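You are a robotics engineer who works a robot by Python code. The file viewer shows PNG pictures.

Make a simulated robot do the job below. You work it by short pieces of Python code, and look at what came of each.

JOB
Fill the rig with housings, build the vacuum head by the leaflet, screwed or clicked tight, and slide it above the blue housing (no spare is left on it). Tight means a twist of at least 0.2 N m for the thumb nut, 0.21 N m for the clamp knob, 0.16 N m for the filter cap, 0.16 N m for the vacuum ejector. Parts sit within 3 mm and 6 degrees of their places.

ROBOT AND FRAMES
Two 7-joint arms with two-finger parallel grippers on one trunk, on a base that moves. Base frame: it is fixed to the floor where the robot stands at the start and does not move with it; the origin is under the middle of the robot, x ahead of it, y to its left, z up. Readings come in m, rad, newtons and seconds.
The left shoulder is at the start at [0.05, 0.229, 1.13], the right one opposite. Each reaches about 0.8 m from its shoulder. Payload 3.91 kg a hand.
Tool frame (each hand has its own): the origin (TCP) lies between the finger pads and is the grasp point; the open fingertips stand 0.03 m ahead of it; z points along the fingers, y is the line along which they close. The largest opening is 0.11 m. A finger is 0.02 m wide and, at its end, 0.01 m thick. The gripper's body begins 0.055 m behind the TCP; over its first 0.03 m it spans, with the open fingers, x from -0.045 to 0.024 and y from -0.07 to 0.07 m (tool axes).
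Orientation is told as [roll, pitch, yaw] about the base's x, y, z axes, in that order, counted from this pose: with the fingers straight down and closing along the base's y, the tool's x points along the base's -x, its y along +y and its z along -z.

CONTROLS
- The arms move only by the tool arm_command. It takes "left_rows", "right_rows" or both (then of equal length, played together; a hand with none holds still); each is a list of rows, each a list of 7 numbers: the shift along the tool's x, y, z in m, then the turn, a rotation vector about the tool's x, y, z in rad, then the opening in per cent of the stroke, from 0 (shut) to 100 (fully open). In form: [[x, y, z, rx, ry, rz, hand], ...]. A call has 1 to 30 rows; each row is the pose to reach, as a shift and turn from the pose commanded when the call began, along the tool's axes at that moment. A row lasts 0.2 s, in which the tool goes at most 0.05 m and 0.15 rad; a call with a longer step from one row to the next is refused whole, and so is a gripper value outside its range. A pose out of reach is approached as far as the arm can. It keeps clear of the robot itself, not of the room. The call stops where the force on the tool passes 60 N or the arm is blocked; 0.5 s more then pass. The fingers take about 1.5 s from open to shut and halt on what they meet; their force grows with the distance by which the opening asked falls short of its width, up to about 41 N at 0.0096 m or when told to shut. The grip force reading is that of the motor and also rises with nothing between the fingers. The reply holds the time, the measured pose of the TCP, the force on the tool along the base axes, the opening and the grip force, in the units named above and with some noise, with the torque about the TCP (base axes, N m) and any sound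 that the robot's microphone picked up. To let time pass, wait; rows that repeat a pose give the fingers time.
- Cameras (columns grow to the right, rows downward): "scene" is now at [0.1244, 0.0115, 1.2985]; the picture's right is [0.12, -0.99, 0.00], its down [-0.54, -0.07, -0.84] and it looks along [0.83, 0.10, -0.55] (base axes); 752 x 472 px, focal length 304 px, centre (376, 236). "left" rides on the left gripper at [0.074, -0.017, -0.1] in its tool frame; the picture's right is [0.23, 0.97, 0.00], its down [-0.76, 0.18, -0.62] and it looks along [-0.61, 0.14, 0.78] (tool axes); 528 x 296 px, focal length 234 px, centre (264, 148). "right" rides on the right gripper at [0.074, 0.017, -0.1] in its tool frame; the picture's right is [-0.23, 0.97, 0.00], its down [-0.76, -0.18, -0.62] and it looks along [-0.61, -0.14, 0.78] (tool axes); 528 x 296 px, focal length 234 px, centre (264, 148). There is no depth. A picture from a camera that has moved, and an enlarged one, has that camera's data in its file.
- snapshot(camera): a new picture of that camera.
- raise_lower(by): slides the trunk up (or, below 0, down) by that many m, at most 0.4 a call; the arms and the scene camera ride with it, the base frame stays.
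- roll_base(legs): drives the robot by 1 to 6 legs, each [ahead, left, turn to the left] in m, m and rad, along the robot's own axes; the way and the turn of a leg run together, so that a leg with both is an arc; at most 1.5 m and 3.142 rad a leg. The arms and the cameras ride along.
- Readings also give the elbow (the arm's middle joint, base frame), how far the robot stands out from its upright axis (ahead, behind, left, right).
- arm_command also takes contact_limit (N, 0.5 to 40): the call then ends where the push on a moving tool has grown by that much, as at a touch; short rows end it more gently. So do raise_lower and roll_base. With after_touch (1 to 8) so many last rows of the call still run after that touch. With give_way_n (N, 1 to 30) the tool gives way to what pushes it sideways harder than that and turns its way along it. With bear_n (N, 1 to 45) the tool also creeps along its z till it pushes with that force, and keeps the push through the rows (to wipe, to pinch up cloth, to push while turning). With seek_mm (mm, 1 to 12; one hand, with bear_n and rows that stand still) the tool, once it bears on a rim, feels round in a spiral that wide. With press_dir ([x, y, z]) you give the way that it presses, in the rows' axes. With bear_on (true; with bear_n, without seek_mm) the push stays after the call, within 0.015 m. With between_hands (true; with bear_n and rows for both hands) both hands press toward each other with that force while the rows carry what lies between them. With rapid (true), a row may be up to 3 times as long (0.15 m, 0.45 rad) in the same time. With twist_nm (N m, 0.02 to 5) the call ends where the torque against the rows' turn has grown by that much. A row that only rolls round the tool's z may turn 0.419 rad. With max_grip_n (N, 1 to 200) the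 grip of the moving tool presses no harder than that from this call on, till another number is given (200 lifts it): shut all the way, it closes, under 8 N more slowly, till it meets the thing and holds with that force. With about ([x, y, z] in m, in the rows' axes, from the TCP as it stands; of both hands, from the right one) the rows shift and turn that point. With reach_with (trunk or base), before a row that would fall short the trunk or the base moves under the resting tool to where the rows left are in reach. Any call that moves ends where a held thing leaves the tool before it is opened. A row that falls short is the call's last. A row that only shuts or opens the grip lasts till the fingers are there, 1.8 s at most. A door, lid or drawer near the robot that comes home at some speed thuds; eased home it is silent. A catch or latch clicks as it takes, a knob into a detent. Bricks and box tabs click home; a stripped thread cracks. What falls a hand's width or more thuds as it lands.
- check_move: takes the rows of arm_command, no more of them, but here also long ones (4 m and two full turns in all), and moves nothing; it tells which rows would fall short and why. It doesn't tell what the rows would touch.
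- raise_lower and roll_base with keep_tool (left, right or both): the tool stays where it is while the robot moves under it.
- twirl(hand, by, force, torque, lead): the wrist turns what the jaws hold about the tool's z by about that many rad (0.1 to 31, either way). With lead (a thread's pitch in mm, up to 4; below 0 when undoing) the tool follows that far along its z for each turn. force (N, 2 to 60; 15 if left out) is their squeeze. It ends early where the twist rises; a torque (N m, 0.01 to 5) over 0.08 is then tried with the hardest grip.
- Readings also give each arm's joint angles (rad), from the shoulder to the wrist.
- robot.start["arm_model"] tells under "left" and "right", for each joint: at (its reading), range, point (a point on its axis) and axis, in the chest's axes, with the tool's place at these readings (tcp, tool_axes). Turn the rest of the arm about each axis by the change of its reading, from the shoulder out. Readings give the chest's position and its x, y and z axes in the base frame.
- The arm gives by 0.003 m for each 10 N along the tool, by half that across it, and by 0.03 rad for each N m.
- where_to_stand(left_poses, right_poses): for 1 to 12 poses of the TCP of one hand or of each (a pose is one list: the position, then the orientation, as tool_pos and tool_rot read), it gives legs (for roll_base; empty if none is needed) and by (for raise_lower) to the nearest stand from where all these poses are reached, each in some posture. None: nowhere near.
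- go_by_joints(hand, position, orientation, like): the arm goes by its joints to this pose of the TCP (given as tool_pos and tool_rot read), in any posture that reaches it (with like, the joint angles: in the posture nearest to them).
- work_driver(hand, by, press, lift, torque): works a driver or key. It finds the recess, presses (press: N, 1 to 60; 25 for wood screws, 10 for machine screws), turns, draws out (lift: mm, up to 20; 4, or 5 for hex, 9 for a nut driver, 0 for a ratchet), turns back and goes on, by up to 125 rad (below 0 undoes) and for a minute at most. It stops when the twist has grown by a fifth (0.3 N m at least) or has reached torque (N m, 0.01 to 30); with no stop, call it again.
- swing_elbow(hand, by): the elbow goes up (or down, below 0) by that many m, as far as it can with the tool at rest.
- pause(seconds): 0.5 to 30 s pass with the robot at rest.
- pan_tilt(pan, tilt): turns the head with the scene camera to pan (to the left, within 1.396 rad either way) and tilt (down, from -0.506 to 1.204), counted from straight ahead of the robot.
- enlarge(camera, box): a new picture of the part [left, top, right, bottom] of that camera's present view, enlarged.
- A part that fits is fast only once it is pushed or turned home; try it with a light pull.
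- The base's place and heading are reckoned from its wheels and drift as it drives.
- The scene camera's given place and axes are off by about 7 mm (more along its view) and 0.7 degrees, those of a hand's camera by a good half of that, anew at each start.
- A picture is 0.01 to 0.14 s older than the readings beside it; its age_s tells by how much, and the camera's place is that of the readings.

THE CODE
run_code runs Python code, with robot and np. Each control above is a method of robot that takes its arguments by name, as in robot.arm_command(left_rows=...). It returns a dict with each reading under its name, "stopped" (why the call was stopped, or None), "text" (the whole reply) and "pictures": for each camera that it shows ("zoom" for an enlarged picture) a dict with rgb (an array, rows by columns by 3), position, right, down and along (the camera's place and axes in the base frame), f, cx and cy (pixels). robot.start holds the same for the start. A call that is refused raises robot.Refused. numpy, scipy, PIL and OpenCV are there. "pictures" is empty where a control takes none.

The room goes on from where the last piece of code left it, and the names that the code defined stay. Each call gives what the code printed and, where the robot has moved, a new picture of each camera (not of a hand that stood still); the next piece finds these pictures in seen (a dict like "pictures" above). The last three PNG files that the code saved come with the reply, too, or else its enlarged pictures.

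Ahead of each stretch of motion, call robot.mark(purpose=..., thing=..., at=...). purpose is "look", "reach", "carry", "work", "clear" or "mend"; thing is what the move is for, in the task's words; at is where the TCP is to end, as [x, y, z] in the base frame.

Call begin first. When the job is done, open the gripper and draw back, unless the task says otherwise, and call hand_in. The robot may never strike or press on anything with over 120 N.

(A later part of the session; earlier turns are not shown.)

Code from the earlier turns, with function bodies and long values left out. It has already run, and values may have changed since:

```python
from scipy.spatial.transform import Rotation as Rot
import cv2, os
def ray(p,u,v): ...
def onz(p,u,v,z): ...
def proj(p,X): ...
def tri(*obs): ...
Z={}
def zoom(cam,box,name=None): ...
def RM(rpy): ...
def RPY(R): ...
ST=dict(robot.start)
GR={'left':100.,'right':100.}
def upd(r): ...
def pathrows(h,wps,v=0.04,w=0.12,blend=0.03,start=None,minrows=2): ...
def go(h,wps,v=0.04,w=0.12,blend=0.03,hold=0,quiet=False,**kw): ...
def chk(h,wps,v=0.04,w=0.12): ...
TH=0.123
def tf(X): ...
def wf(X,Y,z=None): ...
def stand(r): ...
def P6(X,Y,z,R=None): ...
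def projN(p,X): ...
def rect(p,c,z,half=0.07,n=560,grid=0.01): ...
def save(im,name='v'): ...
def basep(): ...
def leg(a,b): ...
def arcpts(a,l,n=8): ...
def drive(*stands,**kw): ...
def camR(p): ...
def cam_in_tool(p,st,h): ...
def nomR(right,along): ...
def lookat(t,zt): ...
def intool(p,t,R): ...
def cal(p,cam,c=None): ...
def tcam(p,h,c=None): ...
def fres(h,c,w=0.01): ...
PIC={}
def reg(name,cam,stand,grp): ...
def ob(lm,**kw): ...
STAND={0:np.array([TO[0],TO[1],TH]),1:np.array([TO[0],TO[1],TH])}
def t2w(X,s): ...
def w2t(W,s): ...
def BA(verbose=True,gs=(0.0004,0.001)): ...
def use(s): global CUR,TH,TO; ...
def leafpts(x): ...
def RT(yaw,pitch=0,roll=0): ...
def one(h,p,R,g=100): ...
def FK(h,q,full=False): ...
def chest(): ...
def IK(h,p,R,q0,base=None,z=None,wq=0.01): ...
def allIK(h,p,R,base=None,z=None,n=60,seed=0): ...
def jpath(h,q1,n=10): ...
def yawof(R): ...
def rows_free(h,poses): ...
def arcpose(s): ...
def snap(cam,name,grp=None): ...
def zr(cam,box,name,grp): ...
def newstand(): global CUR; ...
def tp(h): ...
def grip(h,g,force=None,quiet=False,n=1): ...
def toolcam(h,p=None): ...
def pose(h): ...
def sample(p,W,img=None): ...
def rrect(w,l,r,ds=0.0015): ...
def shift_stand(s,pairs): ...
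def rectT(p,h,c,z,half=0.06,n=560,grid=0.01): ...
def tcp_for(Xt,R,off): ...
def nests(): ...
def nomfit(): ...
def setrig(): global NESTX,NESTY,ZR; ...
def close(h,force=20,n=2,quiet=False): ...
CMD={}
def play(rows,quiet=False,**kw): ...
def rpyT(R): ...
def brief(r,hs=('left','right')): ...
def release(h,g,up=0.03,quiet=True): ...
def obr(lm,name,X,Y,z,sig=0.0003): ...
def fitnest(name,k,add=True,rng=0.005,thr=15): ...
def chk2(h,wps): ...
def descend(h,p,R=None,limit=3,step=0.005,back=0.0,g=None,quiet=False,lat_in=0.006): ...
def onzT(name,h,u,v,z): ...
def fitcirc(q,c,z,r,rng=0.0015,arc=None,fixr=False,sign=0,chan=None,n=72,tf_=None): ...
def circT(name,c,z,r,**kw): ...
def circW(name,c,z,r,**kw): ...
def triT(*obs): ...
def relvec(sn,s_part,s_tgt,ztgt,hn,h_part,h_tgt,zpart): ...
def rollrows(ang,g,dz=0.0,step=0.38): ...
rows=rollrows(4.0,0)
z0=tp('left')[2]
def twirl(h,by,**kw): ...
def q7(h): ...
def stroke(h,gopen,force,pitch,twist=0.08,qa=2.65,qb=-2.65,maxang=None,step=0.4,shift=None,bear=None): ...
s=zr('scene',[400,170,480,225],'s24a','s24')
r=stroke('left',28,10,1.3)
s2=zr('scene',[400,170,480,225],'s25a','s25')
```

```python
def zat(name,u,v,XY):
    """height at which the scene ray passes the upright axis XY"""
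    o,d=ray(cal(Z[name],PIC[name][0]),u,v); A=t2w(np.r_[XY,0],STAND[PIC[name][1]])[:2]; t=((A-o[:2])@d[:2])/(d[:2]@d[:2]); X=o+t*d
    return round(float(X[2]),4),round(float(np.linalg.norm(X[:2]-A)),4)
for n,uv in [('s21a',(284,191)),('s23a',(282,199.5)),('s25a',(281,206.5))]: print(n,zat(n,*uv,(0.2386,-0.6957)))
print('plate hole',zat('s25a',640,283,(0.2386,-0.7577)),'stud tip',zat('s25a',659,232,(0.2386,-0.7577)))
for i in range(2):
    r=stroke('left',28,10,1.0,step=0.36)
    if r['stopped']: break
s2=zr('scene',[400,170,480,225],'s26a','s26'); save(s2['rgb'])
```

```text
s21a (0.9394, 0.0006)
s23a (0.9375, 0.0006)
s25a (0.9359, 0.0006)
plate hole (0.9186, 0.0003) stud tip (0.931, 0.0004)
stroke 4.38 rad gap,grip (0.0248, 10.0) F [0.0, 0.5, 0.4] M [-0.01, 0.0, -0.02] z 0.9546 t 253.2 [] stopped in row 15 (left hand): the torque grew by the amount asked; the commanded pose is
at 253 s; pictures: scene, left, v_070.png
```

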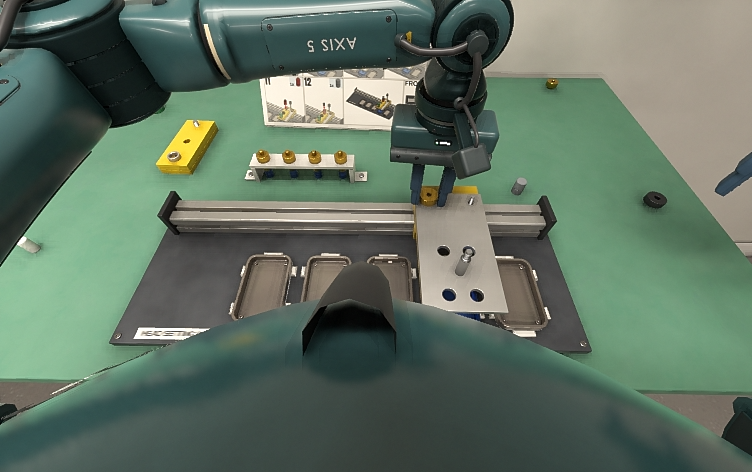

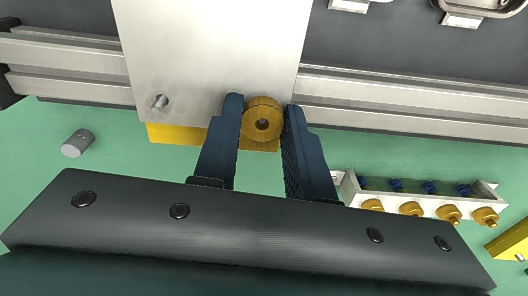

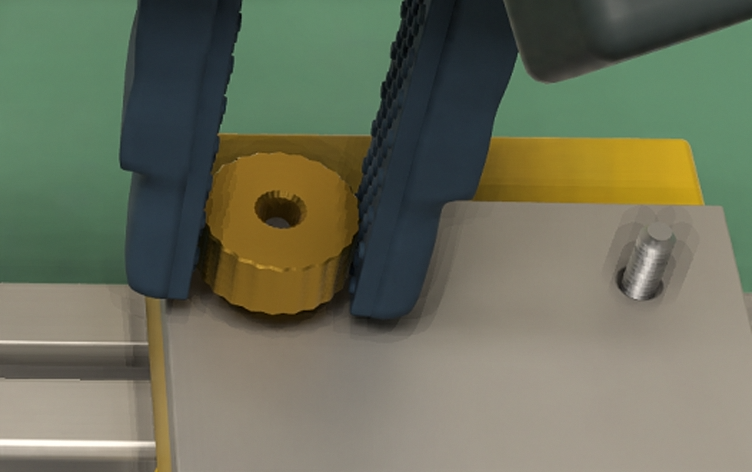

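```python
def tighten(h,torque,maxang=0.9,step=0.035):
    r=play({h:[[0,0,0,0,0,0,0.]]*3},True,max_grip_n=200); print('grip',r[h+'_grasp_force'],r[h+'_finger_gap'],'M0',r[h+'_moment'])
    n=min(30,int(maxang/step)); q0=q7(h)
    r=play({h:[[0,0,0,0,0,float(step*(k+1)),0.] for k in range(n)]},True,twist_nm=torque)
    print('turned %.3f'%abs(q7(h)-q0),'F',r[h+'_ft_force'],'M',r[h+'_moment'],'gap',r[h+'_finger_gap'],[l for l in r['text'].split('\n') if 'heard' in l],r['stopped']); return r
a=zr('left',[220,85,308,150],'l45a','l45')
r=tighten('left',0.3)
b=zr('left',[220,85,308,150],'l46a','l46'); s2=zr('scene',[400,170,480,225],'s27a','s27'); save(np.hstack([a['rgb'],b['rgb']])); save(s2['rgb'])
```

```text
grip 37.7 0.024 M0 [-0.05, -0.01, 0.01]
turned 0.241 F [0.4, -0.3, 0.6] M [0.0, -0.04, -0.03] gap 0.0239 [] stopped in row 8 (left hand): the torque grew by the amount asked; the commanded pose is now the measured one
at 258 s; pictures: scene, left, v_071.png, v_072.png
```

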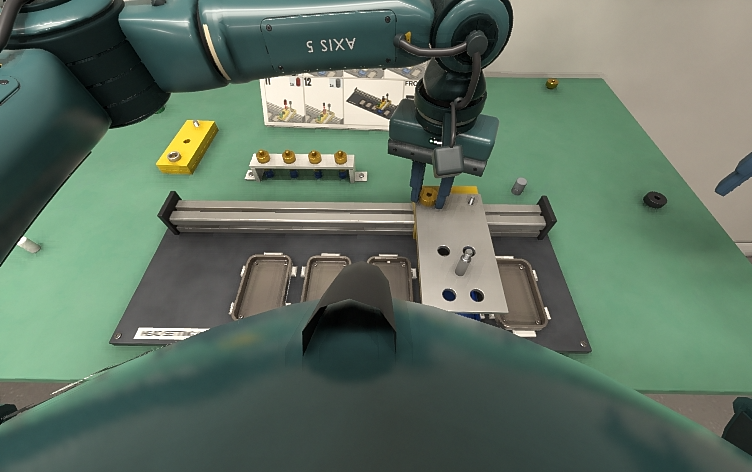

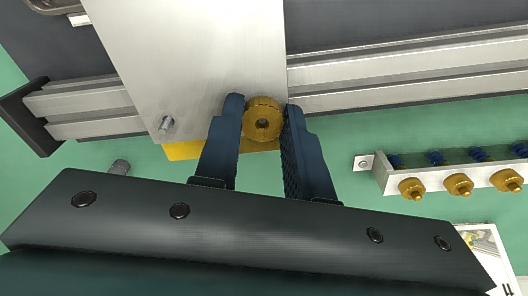

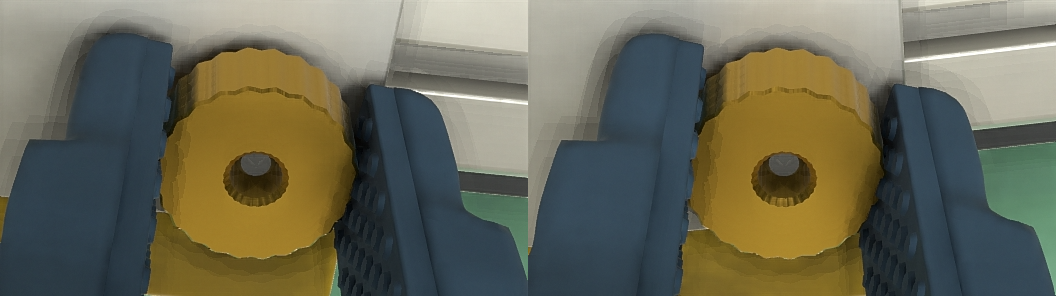

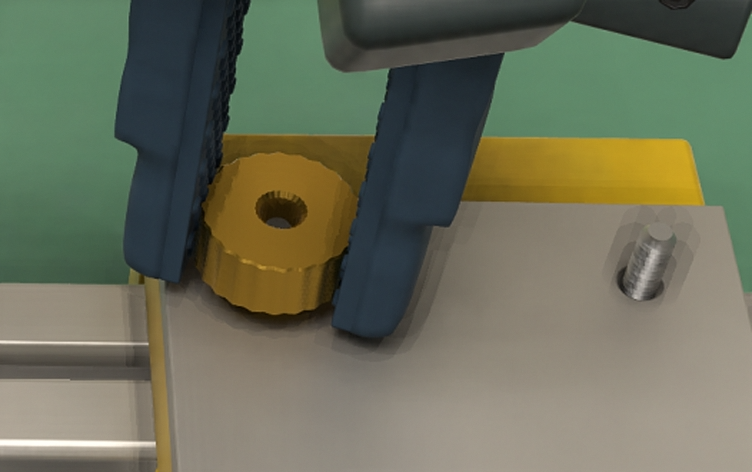

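```python
a=zr('scene',[690,225,752,270],'s28a','s28'); b=zr('scene',[520,62,620,110],'s28b','s28')
save(a['rgb']); save(b['rgb'])
print(tf(onz(cal(Z['s13c'],'scene'),740,229,0)))
R16=cal(Z['r16'],'right')
for u,v in [(45,137),(120,131),(205,121)]: print(tf(onz(R16,u,v,0)))
save(cv2.resize(Z['r16']['rgb'][80:180,0:230],None,fx=4,fy=4,interpolation=cv2.INTER_CUBIC))
```

```text
[ 0.7386 -2.4029]
[ 0.8133 -2.5083]
[ 0.8224 -2.0268]
[ 0.8105 -1.4942]
at 258 s; pictures: v_073.png, v_074.png, v_075.png
```

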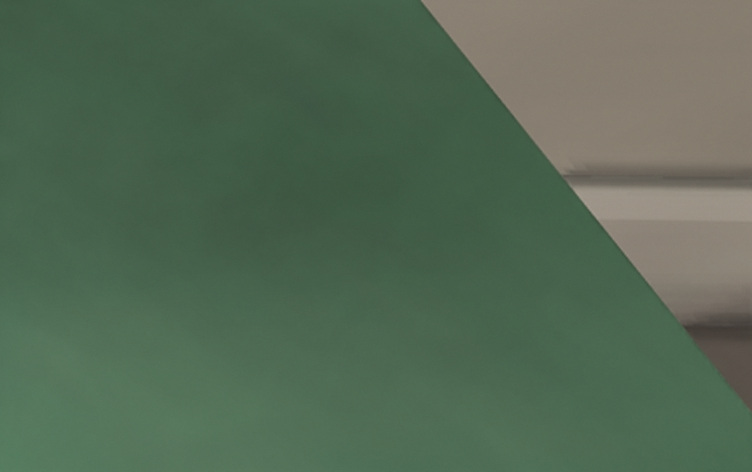

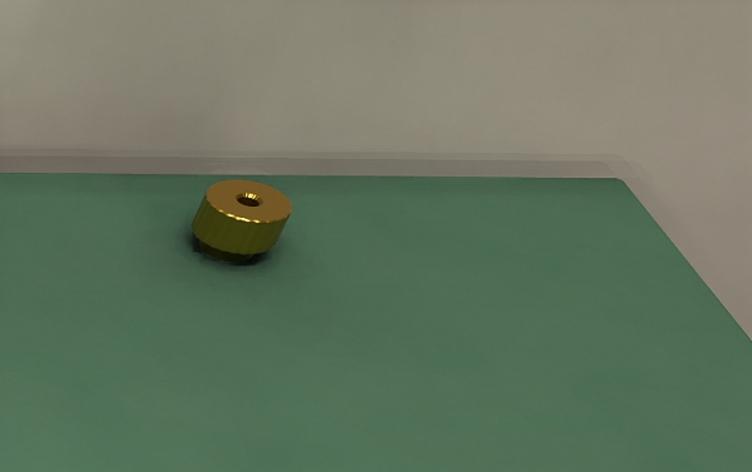

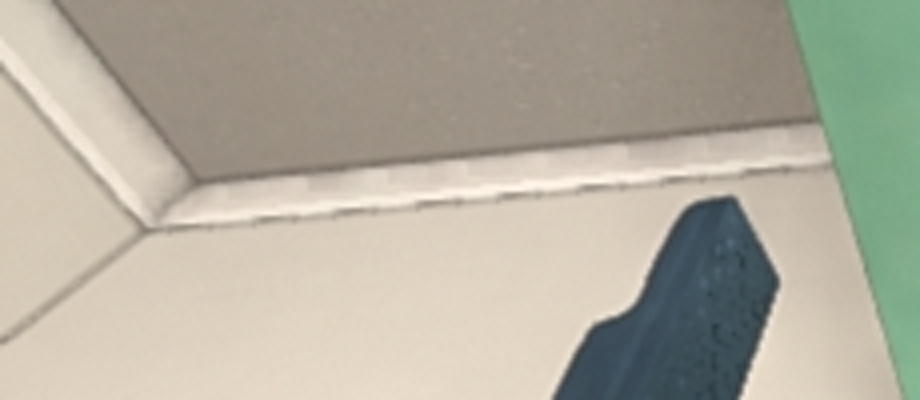

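```python
for u,v in [(198,184),(500,152),(815,122)]: print('floor line',tf(onz(R16,u/4,80+v/4,0)))
print('scene floor line',tf(onz(cal(Z['s28a'],'scene'),720,326,0)))
s=cal(Z['s28b'],'scene'); print('nut2',tf(onz(s,249,200,0.866)),'table edge',tf(onz(s,400,176,0.85)),tf(onz(s,622,179,0.85)))
# skirting: front top edge and back top edge, to get its thickness
for X in [0.735,0.74,0.75,0.76]:
    o,d=ray(cal(Z['s28a'],'scene'),720,220); o=w2t(o,STAND[CUR]); d=Rot.from_euler('z',-TH).apply(d); t=(X-o[0])/d[0]; zt_=(o+t*d)[2]
    o2,d2=ray(cal(Z['s28a'],'scene'),720,184); X2=tf(o2+d2*(zt_-o2[2])/d2[2]); print(X,zt_,X2)
a=zr('scene',[350,0,550,215],'s28c','s28'); save(a['rgb'])
print(tp('left'),rpyT(pose('left')[1]))
```

```text
floor line [ 0.7411 -2.4269]
floor line [ 0.7384 -1.9535]
floor line [ 0.741  -1.4828]
scene floor line [ 0.7407 -2.4082]
nut2 [ 0.6774 -1.0392] table edge [ 0.7246 -1.1124] [ 0.7241 -1.1863]
0.735 0.09437123718031004 [ 0.7541 -2.3235]
0.74 0.08706154523694698 [ 0.7592 -2.3343]
0.75 0.07244216135022064 [ 0.7694 -2.3558]
0.76 0.05782277746349429 [ 0.7797 -2.3774]
[ 0.2371 -0.6949  0.9543] [-0.0008 -0.0056 -0.3421]
at 258 s; pictures: v_076.png
```

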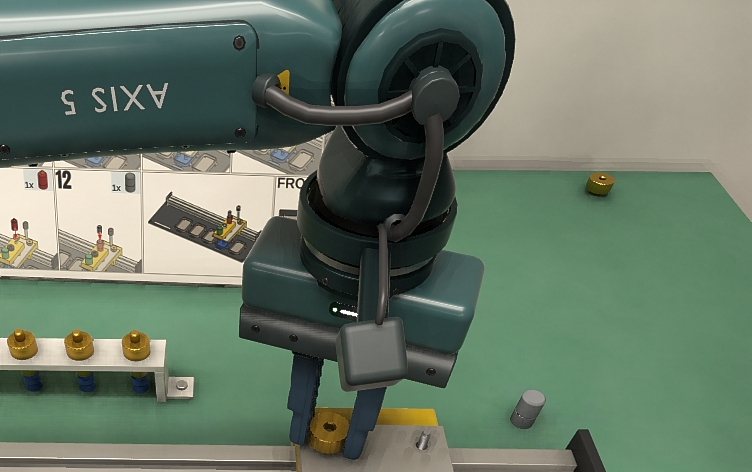

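```python
robot.mark(purpose='clear',thing='thumb nut',at=[float(x) for x in wf(0.237,-0.695,1.04)])
r=play({'left':[[0,0,0,0,0,0,30.]]},True)
p=pose('left')[0]
wps=[(p+[0,0,0.085],None,32),(wf(0.215,-0.58,1.05),RT(-0.1),38),(wf(0.197,-0.26,1.04),RT(0.5),42)]
t=chk2('left',wps); print(t)
r=go('left',wps,v=0.04)
s=zr('scene',[400,170,480,225],'s29a','s29'); save(s['rgb'])
robot.mark(purpose='reach',thing='thumb nut',at=[float(x) for x in wf(0.677,-1.039,0.884)])
r=drive((-0.35,-0.82,0.0),(-0.35,-1.42,0.0),(-0.24,-1.54,0.0),(0.05,-1.54,0.0)); newstand(); CMD.clear()
```

```text
every row is in reach
t 261.7 stopped: 
  left F [0.4, -0.1, -0.5] M [0.02, -0.01, 0.03] gap 0.0455 g 0.1 q [1.696, 1.375, -1.33, 2.042, -1.377, 1.876, -1.946]
   at [ 0.1949 -0.259   1.0411] rpy [-0.0022 -0.0044  0.5033] | minus commanded mm [-2.1  1.   1. ] mrad [-2.2 -4.4  3.4]
t 272.6 stopped: 
  left F [-0.9, -0.7, -0.5] M [0.01, 0.01, -0.04] gap 0.0455 g 0.0 q [1.696, 1.372, -1.332, 2.042, -1.379, 1.88, -1.943]
  right F [0.1, -0.1, 0.9] M [0.01, 0.03, 0.04] gap 0.0504 g 0.0 q [1.738, 1.559, -1.396, 2.07, -1.403, 1.864, -1.803]
base [ 0.0557 -1.5472  0.0041] [0.407, 0.295, 0.593, 0.599]
at 273 s; pictures: scene, right, left, v_077.png
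```

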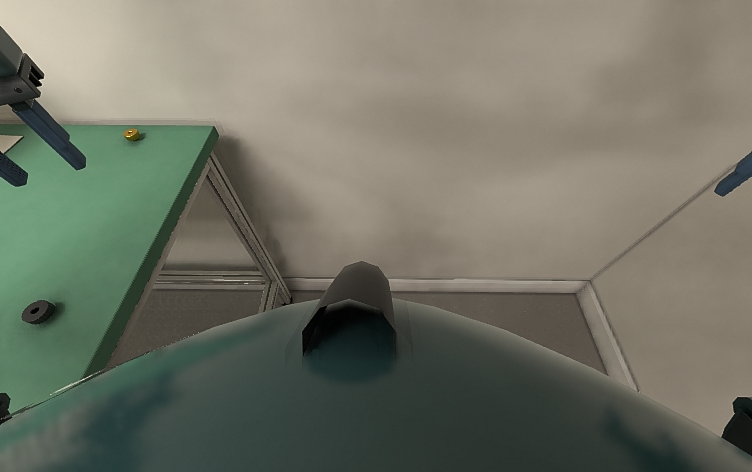

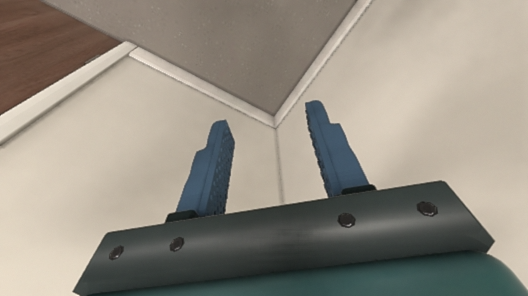

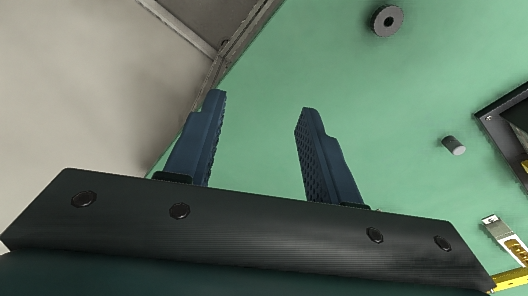

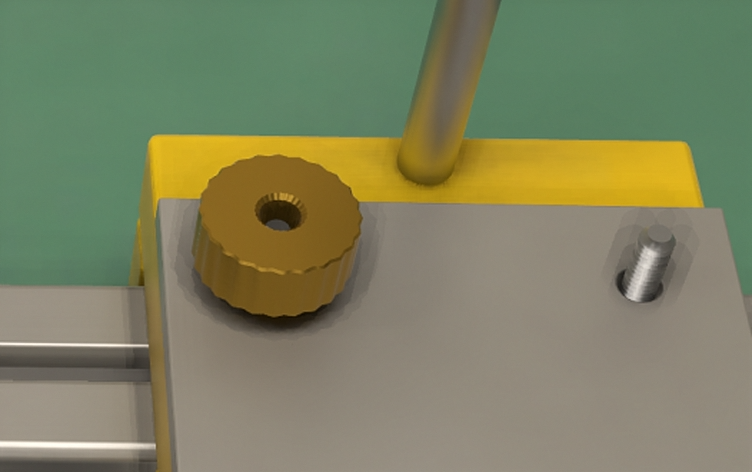

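```python
s=cal(zr('scene',[100,105,240,160],'s30a','s30'),'scene'); k=cal(zr('scene',[5,285,75,335],'s30b','s30'),'scene'); l=cal(snap('left','l47','l47'),'left')
save(np.hstack([rect(s,(0.69,-1.12),0.85,0.1),rect(s,(0.677,-1.039),0.866,0.04)])); save(np.hstack([rect(k,(0.306,-1.097),0.866,0.04),rect(l,(0.306,-1.097),0.866,0.04)]))
```

```text
at 273 s; pictures: v_078.png, v_079.png
```

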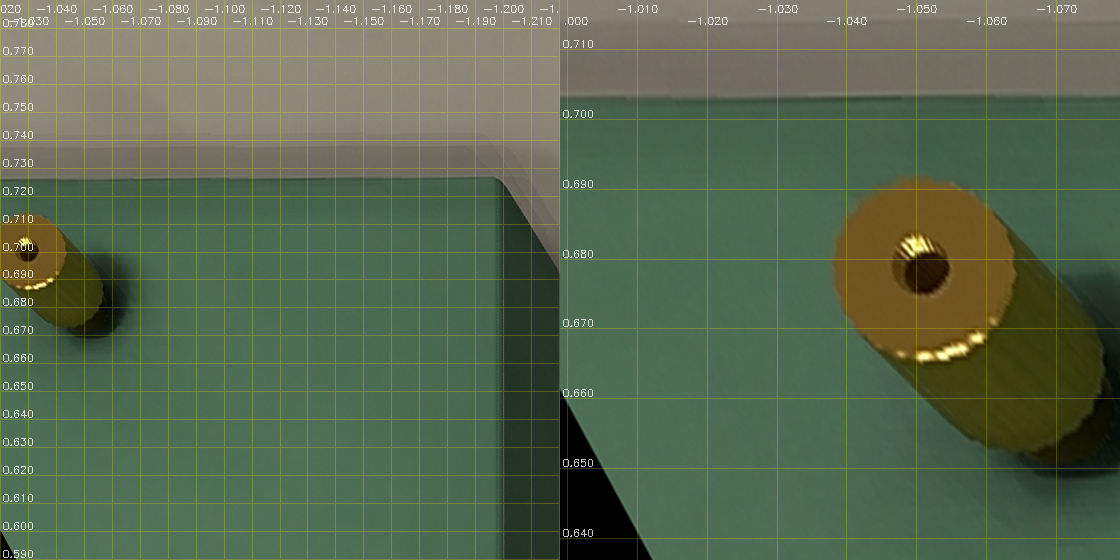

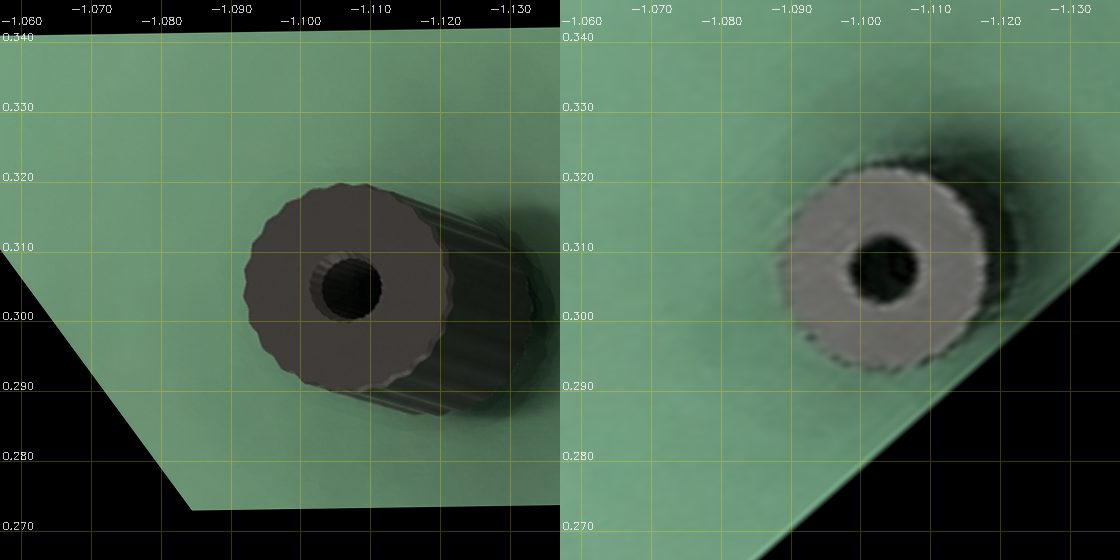

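```python
shift_stand(CUR,[((0.6787,-1.0512),(0.6774,-1.0392)),((0.3055,-1.1055),(0.305,-1.0965))]); print(basep())
b=basep(); r=drive((0.195,b[1],b[2])); newstand(); CMD.clear()
s=zr('scene',[20,125,160,215],'s31a','s31'); c,_=circW('s31a',(0.6774,-1.0392),0.866,0.0129,sign=-1,rng=0.006,chan=[1,-1,0])
save(rect(cal(s,'scene'),(0.677,-1.039),0.866,0.04))
Rg=RT(0.5)
wps=[(wf(0.65,-1.06,0.97),Rg,42),(wf(c[0],c[1],0.915),Rg,42)]
print(chk2('left',wps+[(wf(c[0],c[1],0.883),Rg)]),tp('left'))
```

```text
[ 0.0586 -1.5403  0.0123]
t 274.1 stopped: 
  left F [0.0, 0.3, -0.2] M [-0.03, 0.0, 0.03] gap 0.0455 g 0.1 q [1.696, 1.372, -1.332, 2.042, -1.379, 1.88, -1.943]
  right F [0.0, -1.2, 0.3] M [0.02, 0.01, -0.01] gap 0.0504 g 0.1 q [1.738, 1.559, -1.396, 2.07, -1.403, 1.864, -1.803]
base [ 0.1908 -1.5405  0.0123] [0.407, 0.295, 0.593, 0.599]
s31a table circle z 0.8660 [ 0.6795 -1.0386] r 0.01300 rms 0.12 n 72
every row is in reach [ 0.5486 -1.1772  1.04  ]
at 274 s; pictures: scene, right, left, v_080.png
```

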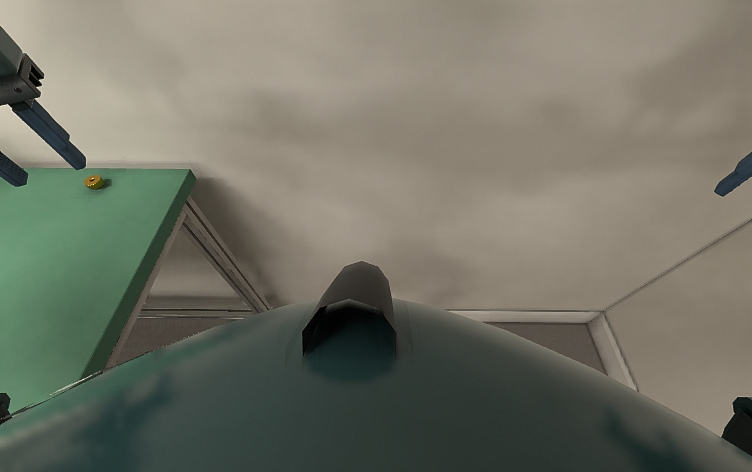

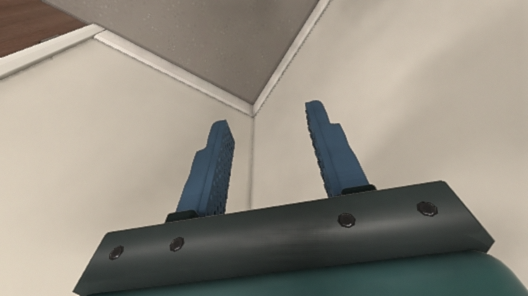

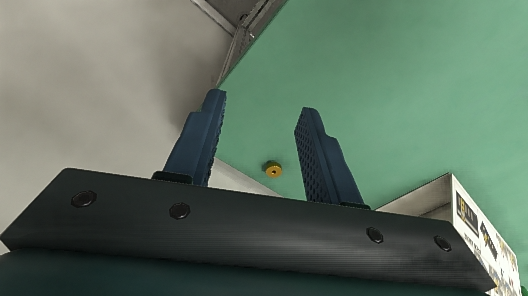

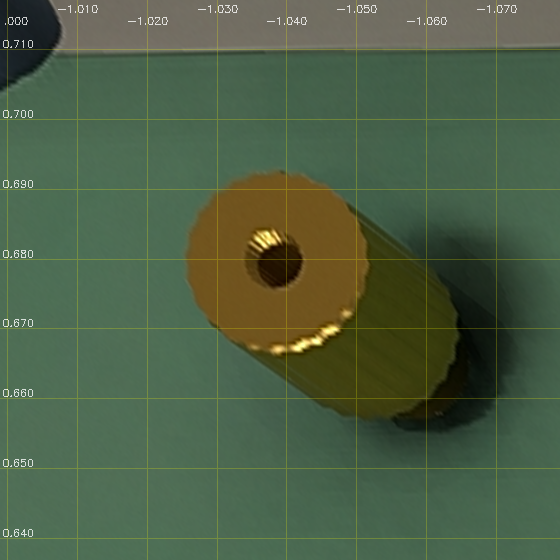

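```python
r=go('left',wps,v=0.03,hold=1)
a=zr('left',[210,55,320,135],'l48a','l48'); zt=tp('left')[2]-0.8645
p,R=pose('left'); g=R.T@(wf(c[0],c[1],0.8645)-p)
c1,r_=circT('l48a',g[:2],zt,0.0128,sign=-1,rng=0.004,chan=[1,-1,0])
save(rectT(a,'left',(0,0),zt,0.02,n=400,grid=0.005))
```

```text
t 276.5 stopped: 
  left F [-0.9, 0.4, -0.1] M [-0.01, 0.02, -0.01] gap 0.0455 g 0.0 q [1.442, 1.159, -1.433, 1.253, -1.623, 1.576, -2.566]
   at [ 0.6815 -1.0394  0.9158] rpy [-0.0028  0.0023  0.4983] | minus commanded mm [ 2.  -0.8  0.8] mrad [-2.9  2.3 -1.7]
l48a tool circle z 0.0513 [-0.005   0.0031] r 0.01293 rms 0.12 n 72
at 277 s; pictures: scene, left, v_081.png
```

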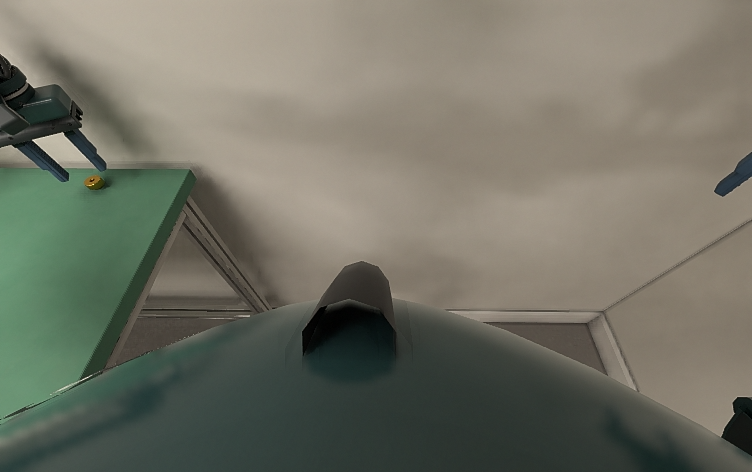

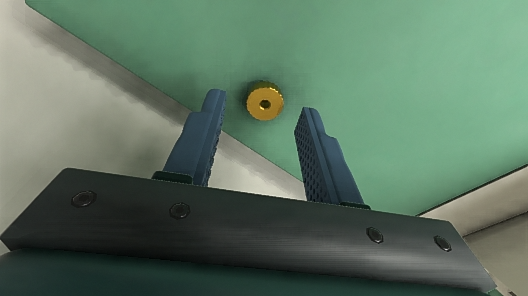

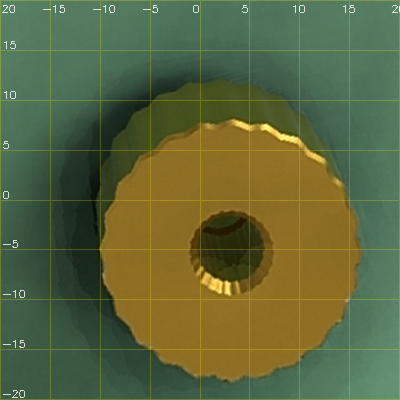

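```python
p,R=pose('left'); tg=p+R@np.array([c1[0],c1[1],zt]); tg[2]=0.8835
r=go('left',[(tg+[0,0,0.018],RT(0.5),36),(tg,RT(0.5),33)],v=0.012,blend=0.003,hold=1,contact_limit=5)
b=zr('left',[220,85,308,150],'l49a','l49'); zt=tp('left')[2]-0.8645
c2,r_=circT('l49a',(0,0),zt,0.0128,sign=-1,rng=0.003,chan=[1,-1,0])
if abs(c2[0])<0.0011 and not r['stopped']:
    r=close('left',20); pg=pose('left'); b=zr('left',[220,85,308,150],'l50a','l50'); circT('l50a',(0,0),zt,0.0128,sign=-1,rng=0.003,chan=[1,-1,0])
save(rectT(b,'left',(0,0),zt,0.02,n=400,grid=0.005))
```

```text
t 278.4 stopped: 
  left F [0.4, 0.0, 0.3] M [0.0, -0.04, -0.03] gap 0.0366 g 0.1 q [1.382, 1.145, -1.445, 1.22, -1.634, 1.497, -2.574]
   at [ 0.6826 -1.0352  0.8839] rpy [ 0.0062 -0.0037  0.5055] | minus commanded mm [ 0.2 -1.7  1.2] mrad [ 3.4 -1.4  3.8]
l49a tool circle z 0.0194 [ 0.001 -0.   ] r 0.01275 rms 0.12 n 72
t 279.6 stopped: 
  left F [-0.5, -0.4, 0.8] M [-0.03, -0.05, -0.01] gap 0.0249 g 18.4 q [1.382, 1.145, -1.445, 1.22, -1.634, 1.497, -2.574]
   at [ 0.6826 -1.0352  0.8838] rpy [ 0.0062 -0.0036  0.5054] | minus commanded mm [ 0.2 -1.7  1.1] mrad [ 3.3 -1.4  3.6]
l50a tool circle z 0.0194 [ 0.0009 -0.0001] r 0.01279 rms 0.15 n 72
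at 280 s; pictures: scene, left, v_082.png
```

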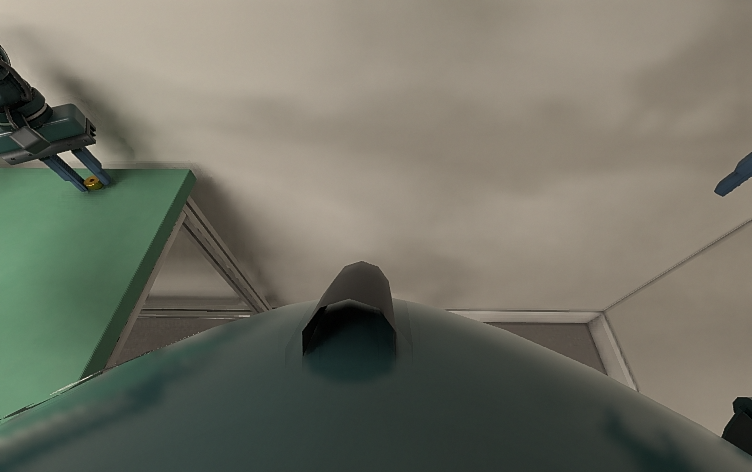

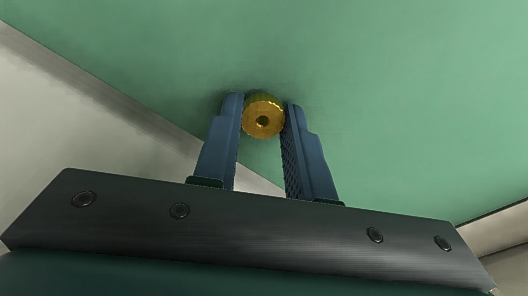

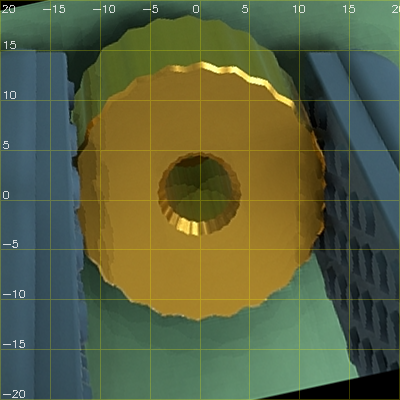

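```python
robot.mark(purpose='carry',thing='thumb nut',at=[float(x) for x in wf(0.2386,-0.7577,0.96)])
wps=[(pg[0]+[-0.003,0,0.05],None),(wf(0.60,-1.12,1.02),RT(1.0)),(wf(0.58,-1.36,1.05),RT(2.1)),(wf(0.56,-1.62,1.06),RT(np.pi))]
t=chk2('left',wps); print(t)
if t.startswith('every'):
    r=go('left',wps,v=0.044,w=0.135)
    r=drive((-0.24,-1.54,0.0),(-0.35,-1.42,0.0),(-0.35,-0.80,0.0),(-0.165,-0.59,0.0)); newstand(); CMD.clear()
```

```text
every row is in reach
t 284.5 stopped: 
  left F [0.4, -0.3, -1.3] M [-0.07, 0.04, 0.0] gap 0.0249 g 18.7 q [1.902, 0.031, -1.501, 1.571, -1.236, 1.642, 1.553]
   at [ 0.5571 -1.6189  1.0629] rpy [-0.0058  0.0012 -3.141 ] | minus commanded mm [-0.8 -1.7  1.9] mrad [-2.5 -0.2  4.2]
t 296.2 stopped: 
  left F [0.8, 0.7, -0.8] M [0.02, 0.01, -0.04] gap 0.0249 g 18.1 q [1.902, 0.033, -1.499, 1.573, -1.236, 1.642, 1.552]
  right F [0.2, -0.7, 0.6] M [0.0, 0.02, 0.02] gap 0.0504 g 0.1 q [1.738, 1.557, -1.395, 2.07, -1.401, 1.866, -1.803]
base [-0.1681 -0.5867  0.0023] [0.465, 0.295, 0.295, 0.599]
at 296 s; pictures: scene, right, left
```

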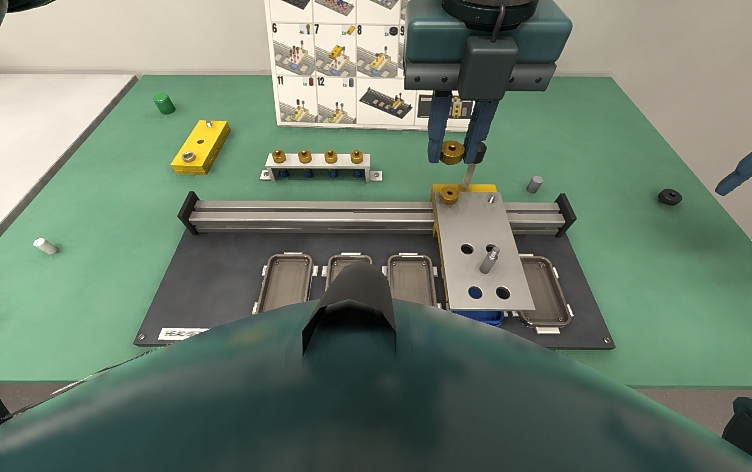

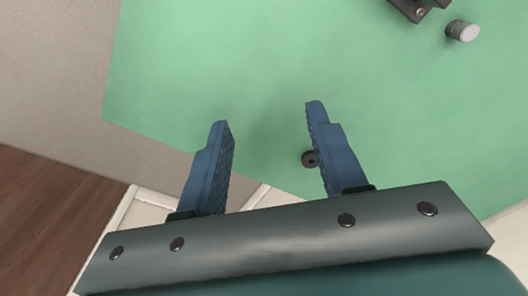

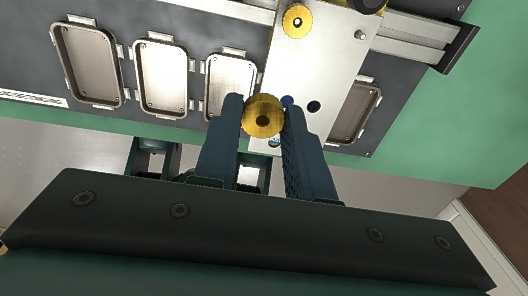

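```python
a=cal(zr('scene',[110,315,190,365],'s32a','s32'),'scene'); b=cal(zr('scene',[565,315,645,365],'s32b','s32'),'scene'); c_=cal(zr('scene',[425,175,545,320],'s32c','s32'),'scene')
save(np.hstack([rect(a,(0.06,-0.30),0.8618,0.02,n=400,grid=0.005),rect(b,(0.06,-0.882),0.8618,0.02,n=400,grid=0.005)]))
save(Z['s32c']['rgb'])
```

```text
at 296 s; pictures: v_083.png, v_084.png
```

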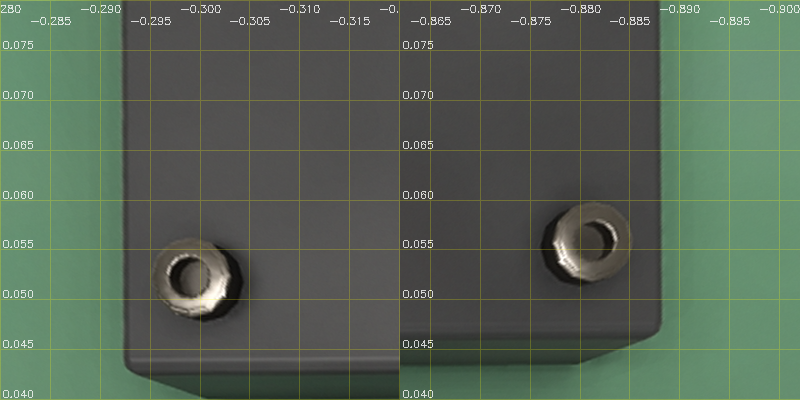

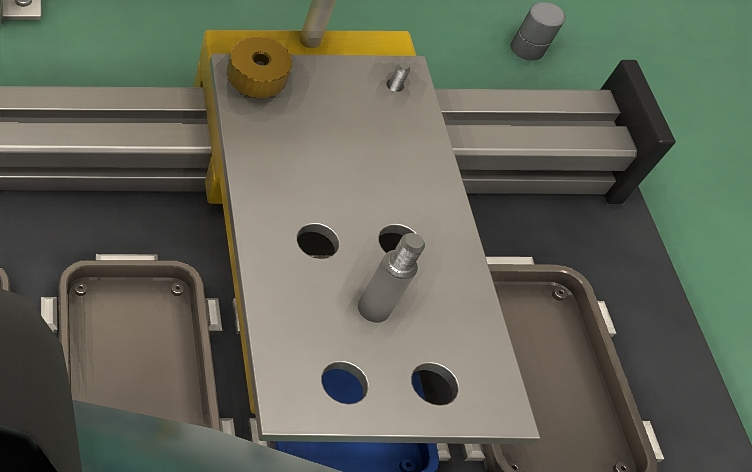

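```python
shift_stand(CUR,[((0.0523,-0.2988),(0.06,-0.30)),((0.0559,-0.8816),(0.06,-0.8818))]); print(basep())
s=cal(Z['s32c'],'scene'); sr=w2t(onz(s,405,68,0.9313),STAND[CUR]); print('stud',sr,'nut1',w2t(onz(s,261,58,0.9352),STAND[CUR]))
ph=tcp_for(sr+[0,0,0.027],RT(np.pi),[0.0009,0,0.034])
wps=[(wf(0.225,-0.745,1.035),RT(np.pi)),(ph+[0,0,0.02],None),(ph,None)]
r=go('left',wps,v=0.03,blend=0.015,hold=1)
a=zr('left',[220,70,308,145],'l51a','l51'); s=zr('scene',[460,160,540,215],'s33a','s33'); save(a['rgb']); save(s['rgb'])
```

```text
[-0.1622 -0.5861 -0.0039]
stud [ 0.2374 -0.7571  0.9313] nut1 [ 0.239  -0.6947  0.9352]
t 297.8 stopped: 
  left F [1.2, -0.6, -0.7] M [0.01, -0.01, -0.01] gap 0.0249 g 18.0 q [1.787, -0.272, -1.62, 1.162, -1.339, 1.557, 1.431]
   at [ 0.2349 -0.7575  0.9918] rpy [-0.0013 -0.0016  3.1414] | minus commanded mm [-1.6 -0.4 -0.5] mrad [-1.3 -1.6 -0.2]
at 298 s; pictures: scene, left, v_085.png, v_086.png
```

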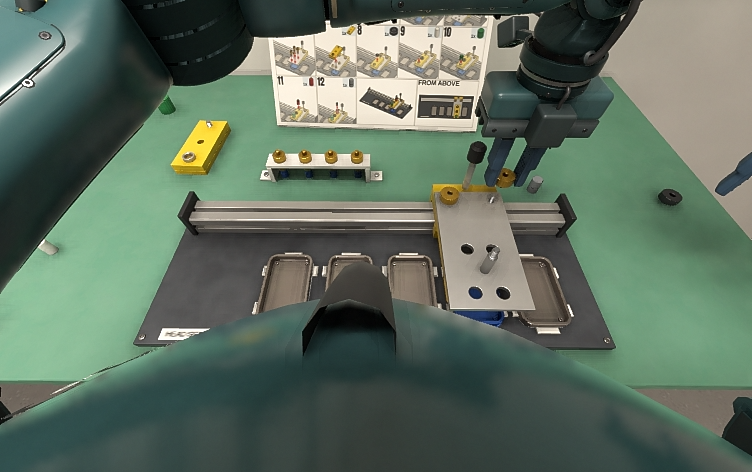

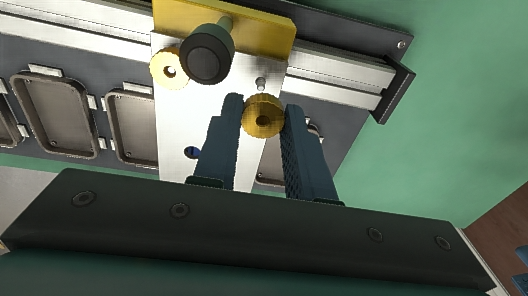

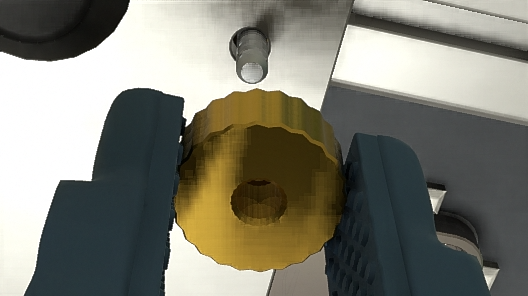

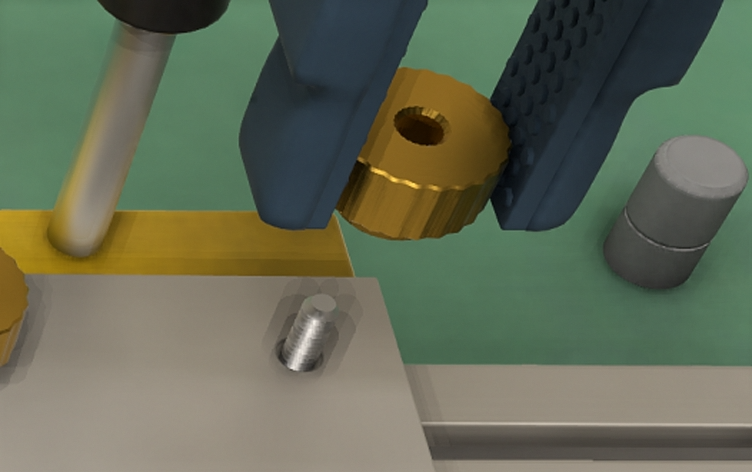

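```python
d=relvec('s33a',(422,125),(320,304),0.9313,'l51a',(259,203),(252,72.5),0.0194)
if np.linalg.norm(d[:2])<0.004:
    p=tp('left'); z0=p[2]+d[2]+0.0155
    r=descend('left',wf(p[0]+d[0],p[1]+d[1],z0-0.012),RT(np.pi),limit=3,step=0.003,lat_in=0.012)
    print('below first touch mm',1000*(z0-tp('left')[2]))
    a=zr('left',[220,75,308,150],'l52a','l52'); s=zr('scene',[455,168,535,223],'s34a','s34'); save(a['rgb']); save(s['rgb'])
```

```text
target [ 0.2385 -0.7567  0.9313] part in tool [ 0.0006 -0.      0.0194] hand off reading mm [ 1.2 -0.8 -0. ] res [-0.29 -0.04 -0.3  -0.19] 
  part->target mm [  1.74   1.64 -41.06]
t 301.0 stopped: stopped in row 13 (left hand): the force on the tool changed by as much as was asked; the commanded pose now l
  left F [-0.3, 0.3, -0.5] M [0.0, 0.05, -0.02] gap 0.0249 g 18.0 q [1.733, -0.267, -1.665, 1.18, -1.374, 1.503, 1.436]
   at [ 0.2364 -0.7557  0.9607] rpy [-0.001  -0.0007  3.1399] | minus commanded mm [0. 0. 0.] mrad [0. 0. 0.]
below first touch mm 5.584747955263869
at 301 s; pictures: scene, left, v_087.png, v_088.png
```

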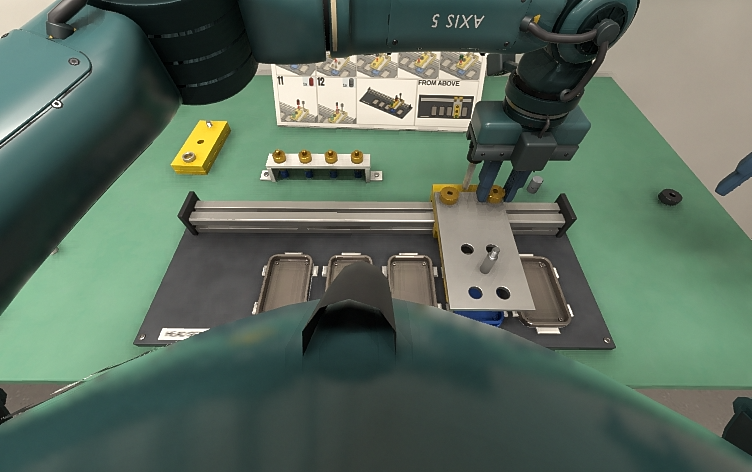

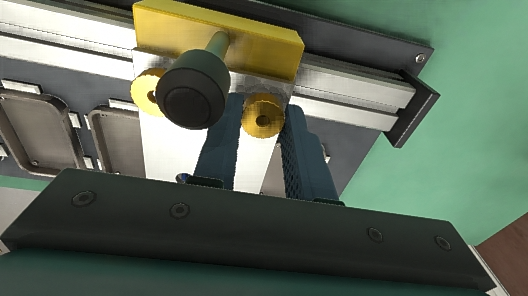

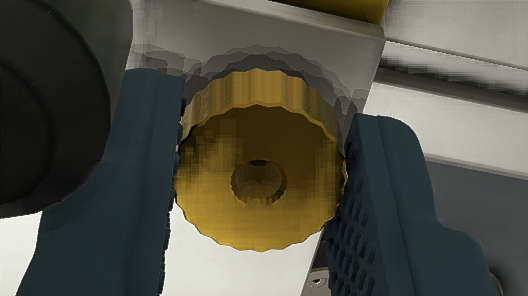

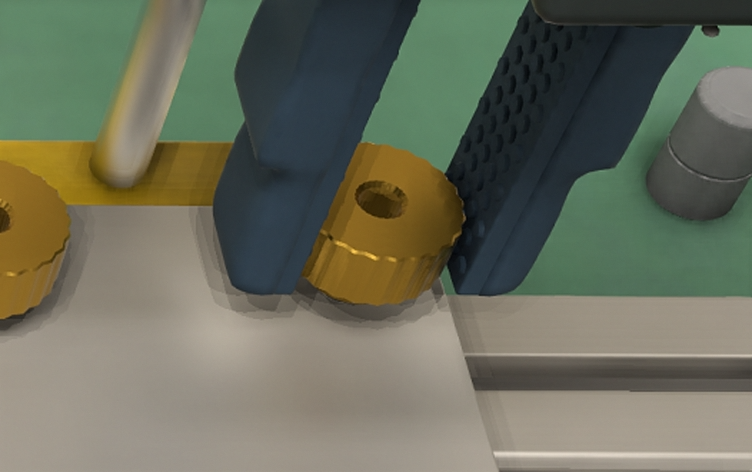

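```python
XYR=(0.2385,-0.7567); print('start',zat('s34a',381.5,199,XYR))
robot.mark(purpose='work',thing='thumb nut',at=[float(x) for x in wf(0.2375,-0.7563,0.956)])
r=stroke('left',0,18,1.0,twist=0.12,maxang=4.05,bear=3,step=0.38)
tot=4.05
for i in range(5):
    if r['stopped']: break
    r=stroke('left',28,10,1.0,step=0.4 if i<3 else 0.33)
s=zr('scene',[455,168,535,223],'s35a','s35'); save(s['rgb']); print(ST['left_joint angles'])
```

```text
start (0.9398, 0.0003)
stroke 4.05 rad gap,grip (0.0249, 18.0) F [3.8, -0.7, 2.5] M [0.0, -0.17, 0.0] z 0.9592 t 303.9 [] 
stroke 5.27 rad gap,grip (0.025, 10.4) F [3.0, -0.4, 0.8] M [-0.04, -0.1, 0.02] z 0.9582 t 312.2 [] 
stroke 5.26 rad gap,grip (0.0249, 10.2) F [4.9, -1.9, -0.3] M [-0.04, -0.14, 0.04] z 0.9576 t 320.0 [] 
stroke 5.26 rad gap,grip (0.0254, 11.0) F [0.7, 1.7, 0.3] M [0.1, 0.0, 0.02] z 0.9564 t 328.0 [] 
stroke 5.26 rad gap,grip (0.0253, 10.9) F [1.6, 0.0, -0.3] M [0.02, -0.12, 0.06] z 0.9554 t 336.1 [] 
stroke 0.40 rad gap,grip (0.0248, 11.0) F [0.4, -0.9, 0.0] M [-0.01, -0.03, -0.02] z 0.9560 t 341.5 [] stopped in row 4 (left hand): the torque grew by the amount asked; the commanded pose is n
[1.754, -0.272, -1.702, 1.176, -1.337, 1.473, 2.232]
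at 342 s; pictures: scene, left, v_089.png
```

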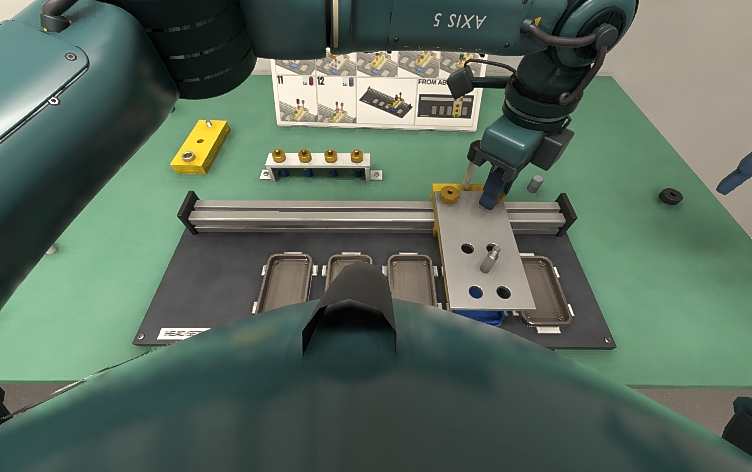

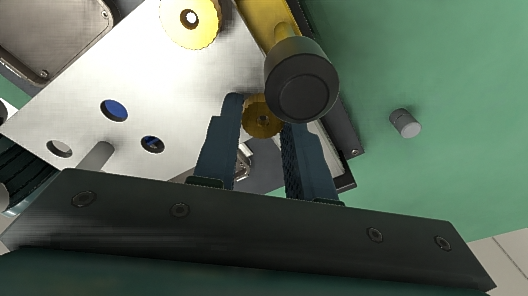

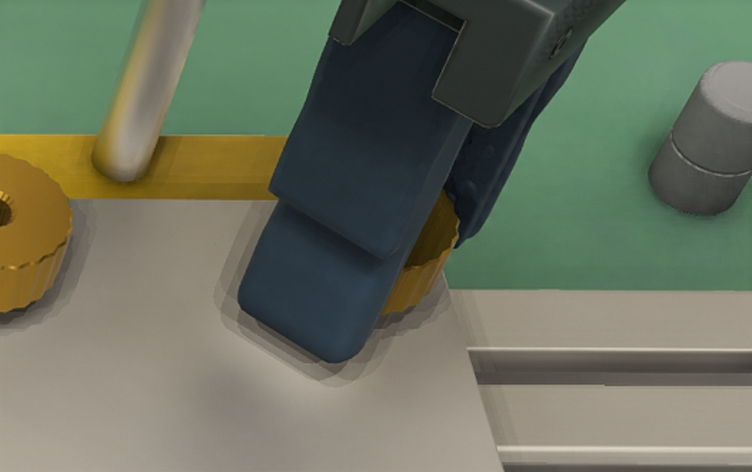

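```python
a=zr('left',[220,85,308,150],'l53a','l53')
r=tighten('left',0.3)
b=zr('left',[220,85,308,150],'l54a','l54'); save(np.hstack([a['rgb'],b['rgb']]))
s=zr('scene',[255,135,390,195],'s36a','s36'); save(s['rgb']); print(tp('left'),rpyT(pose('left')[1]))
s=zr('scene',[262,140,322,185],'s36b','s36'); save(s['rgb'])
```

```text
grip 39.2 0.0241 M0 [0.0, 0.02, -0.02]
turned 0.194 F [0.6, -0.2, 0.1] M [0.07, 0.06, 0.0] gap 0.0241 [] stopped in row 7 (left hand): the torque grew by the amount asked; the commanded pose is now the measured one
[ 0.2358 -0.757   0.9558] [-0.0036  0.0022 -2.5322]
at 345 s; pictures: scene, left, v_090.png, v_091.png, v_092.png
```

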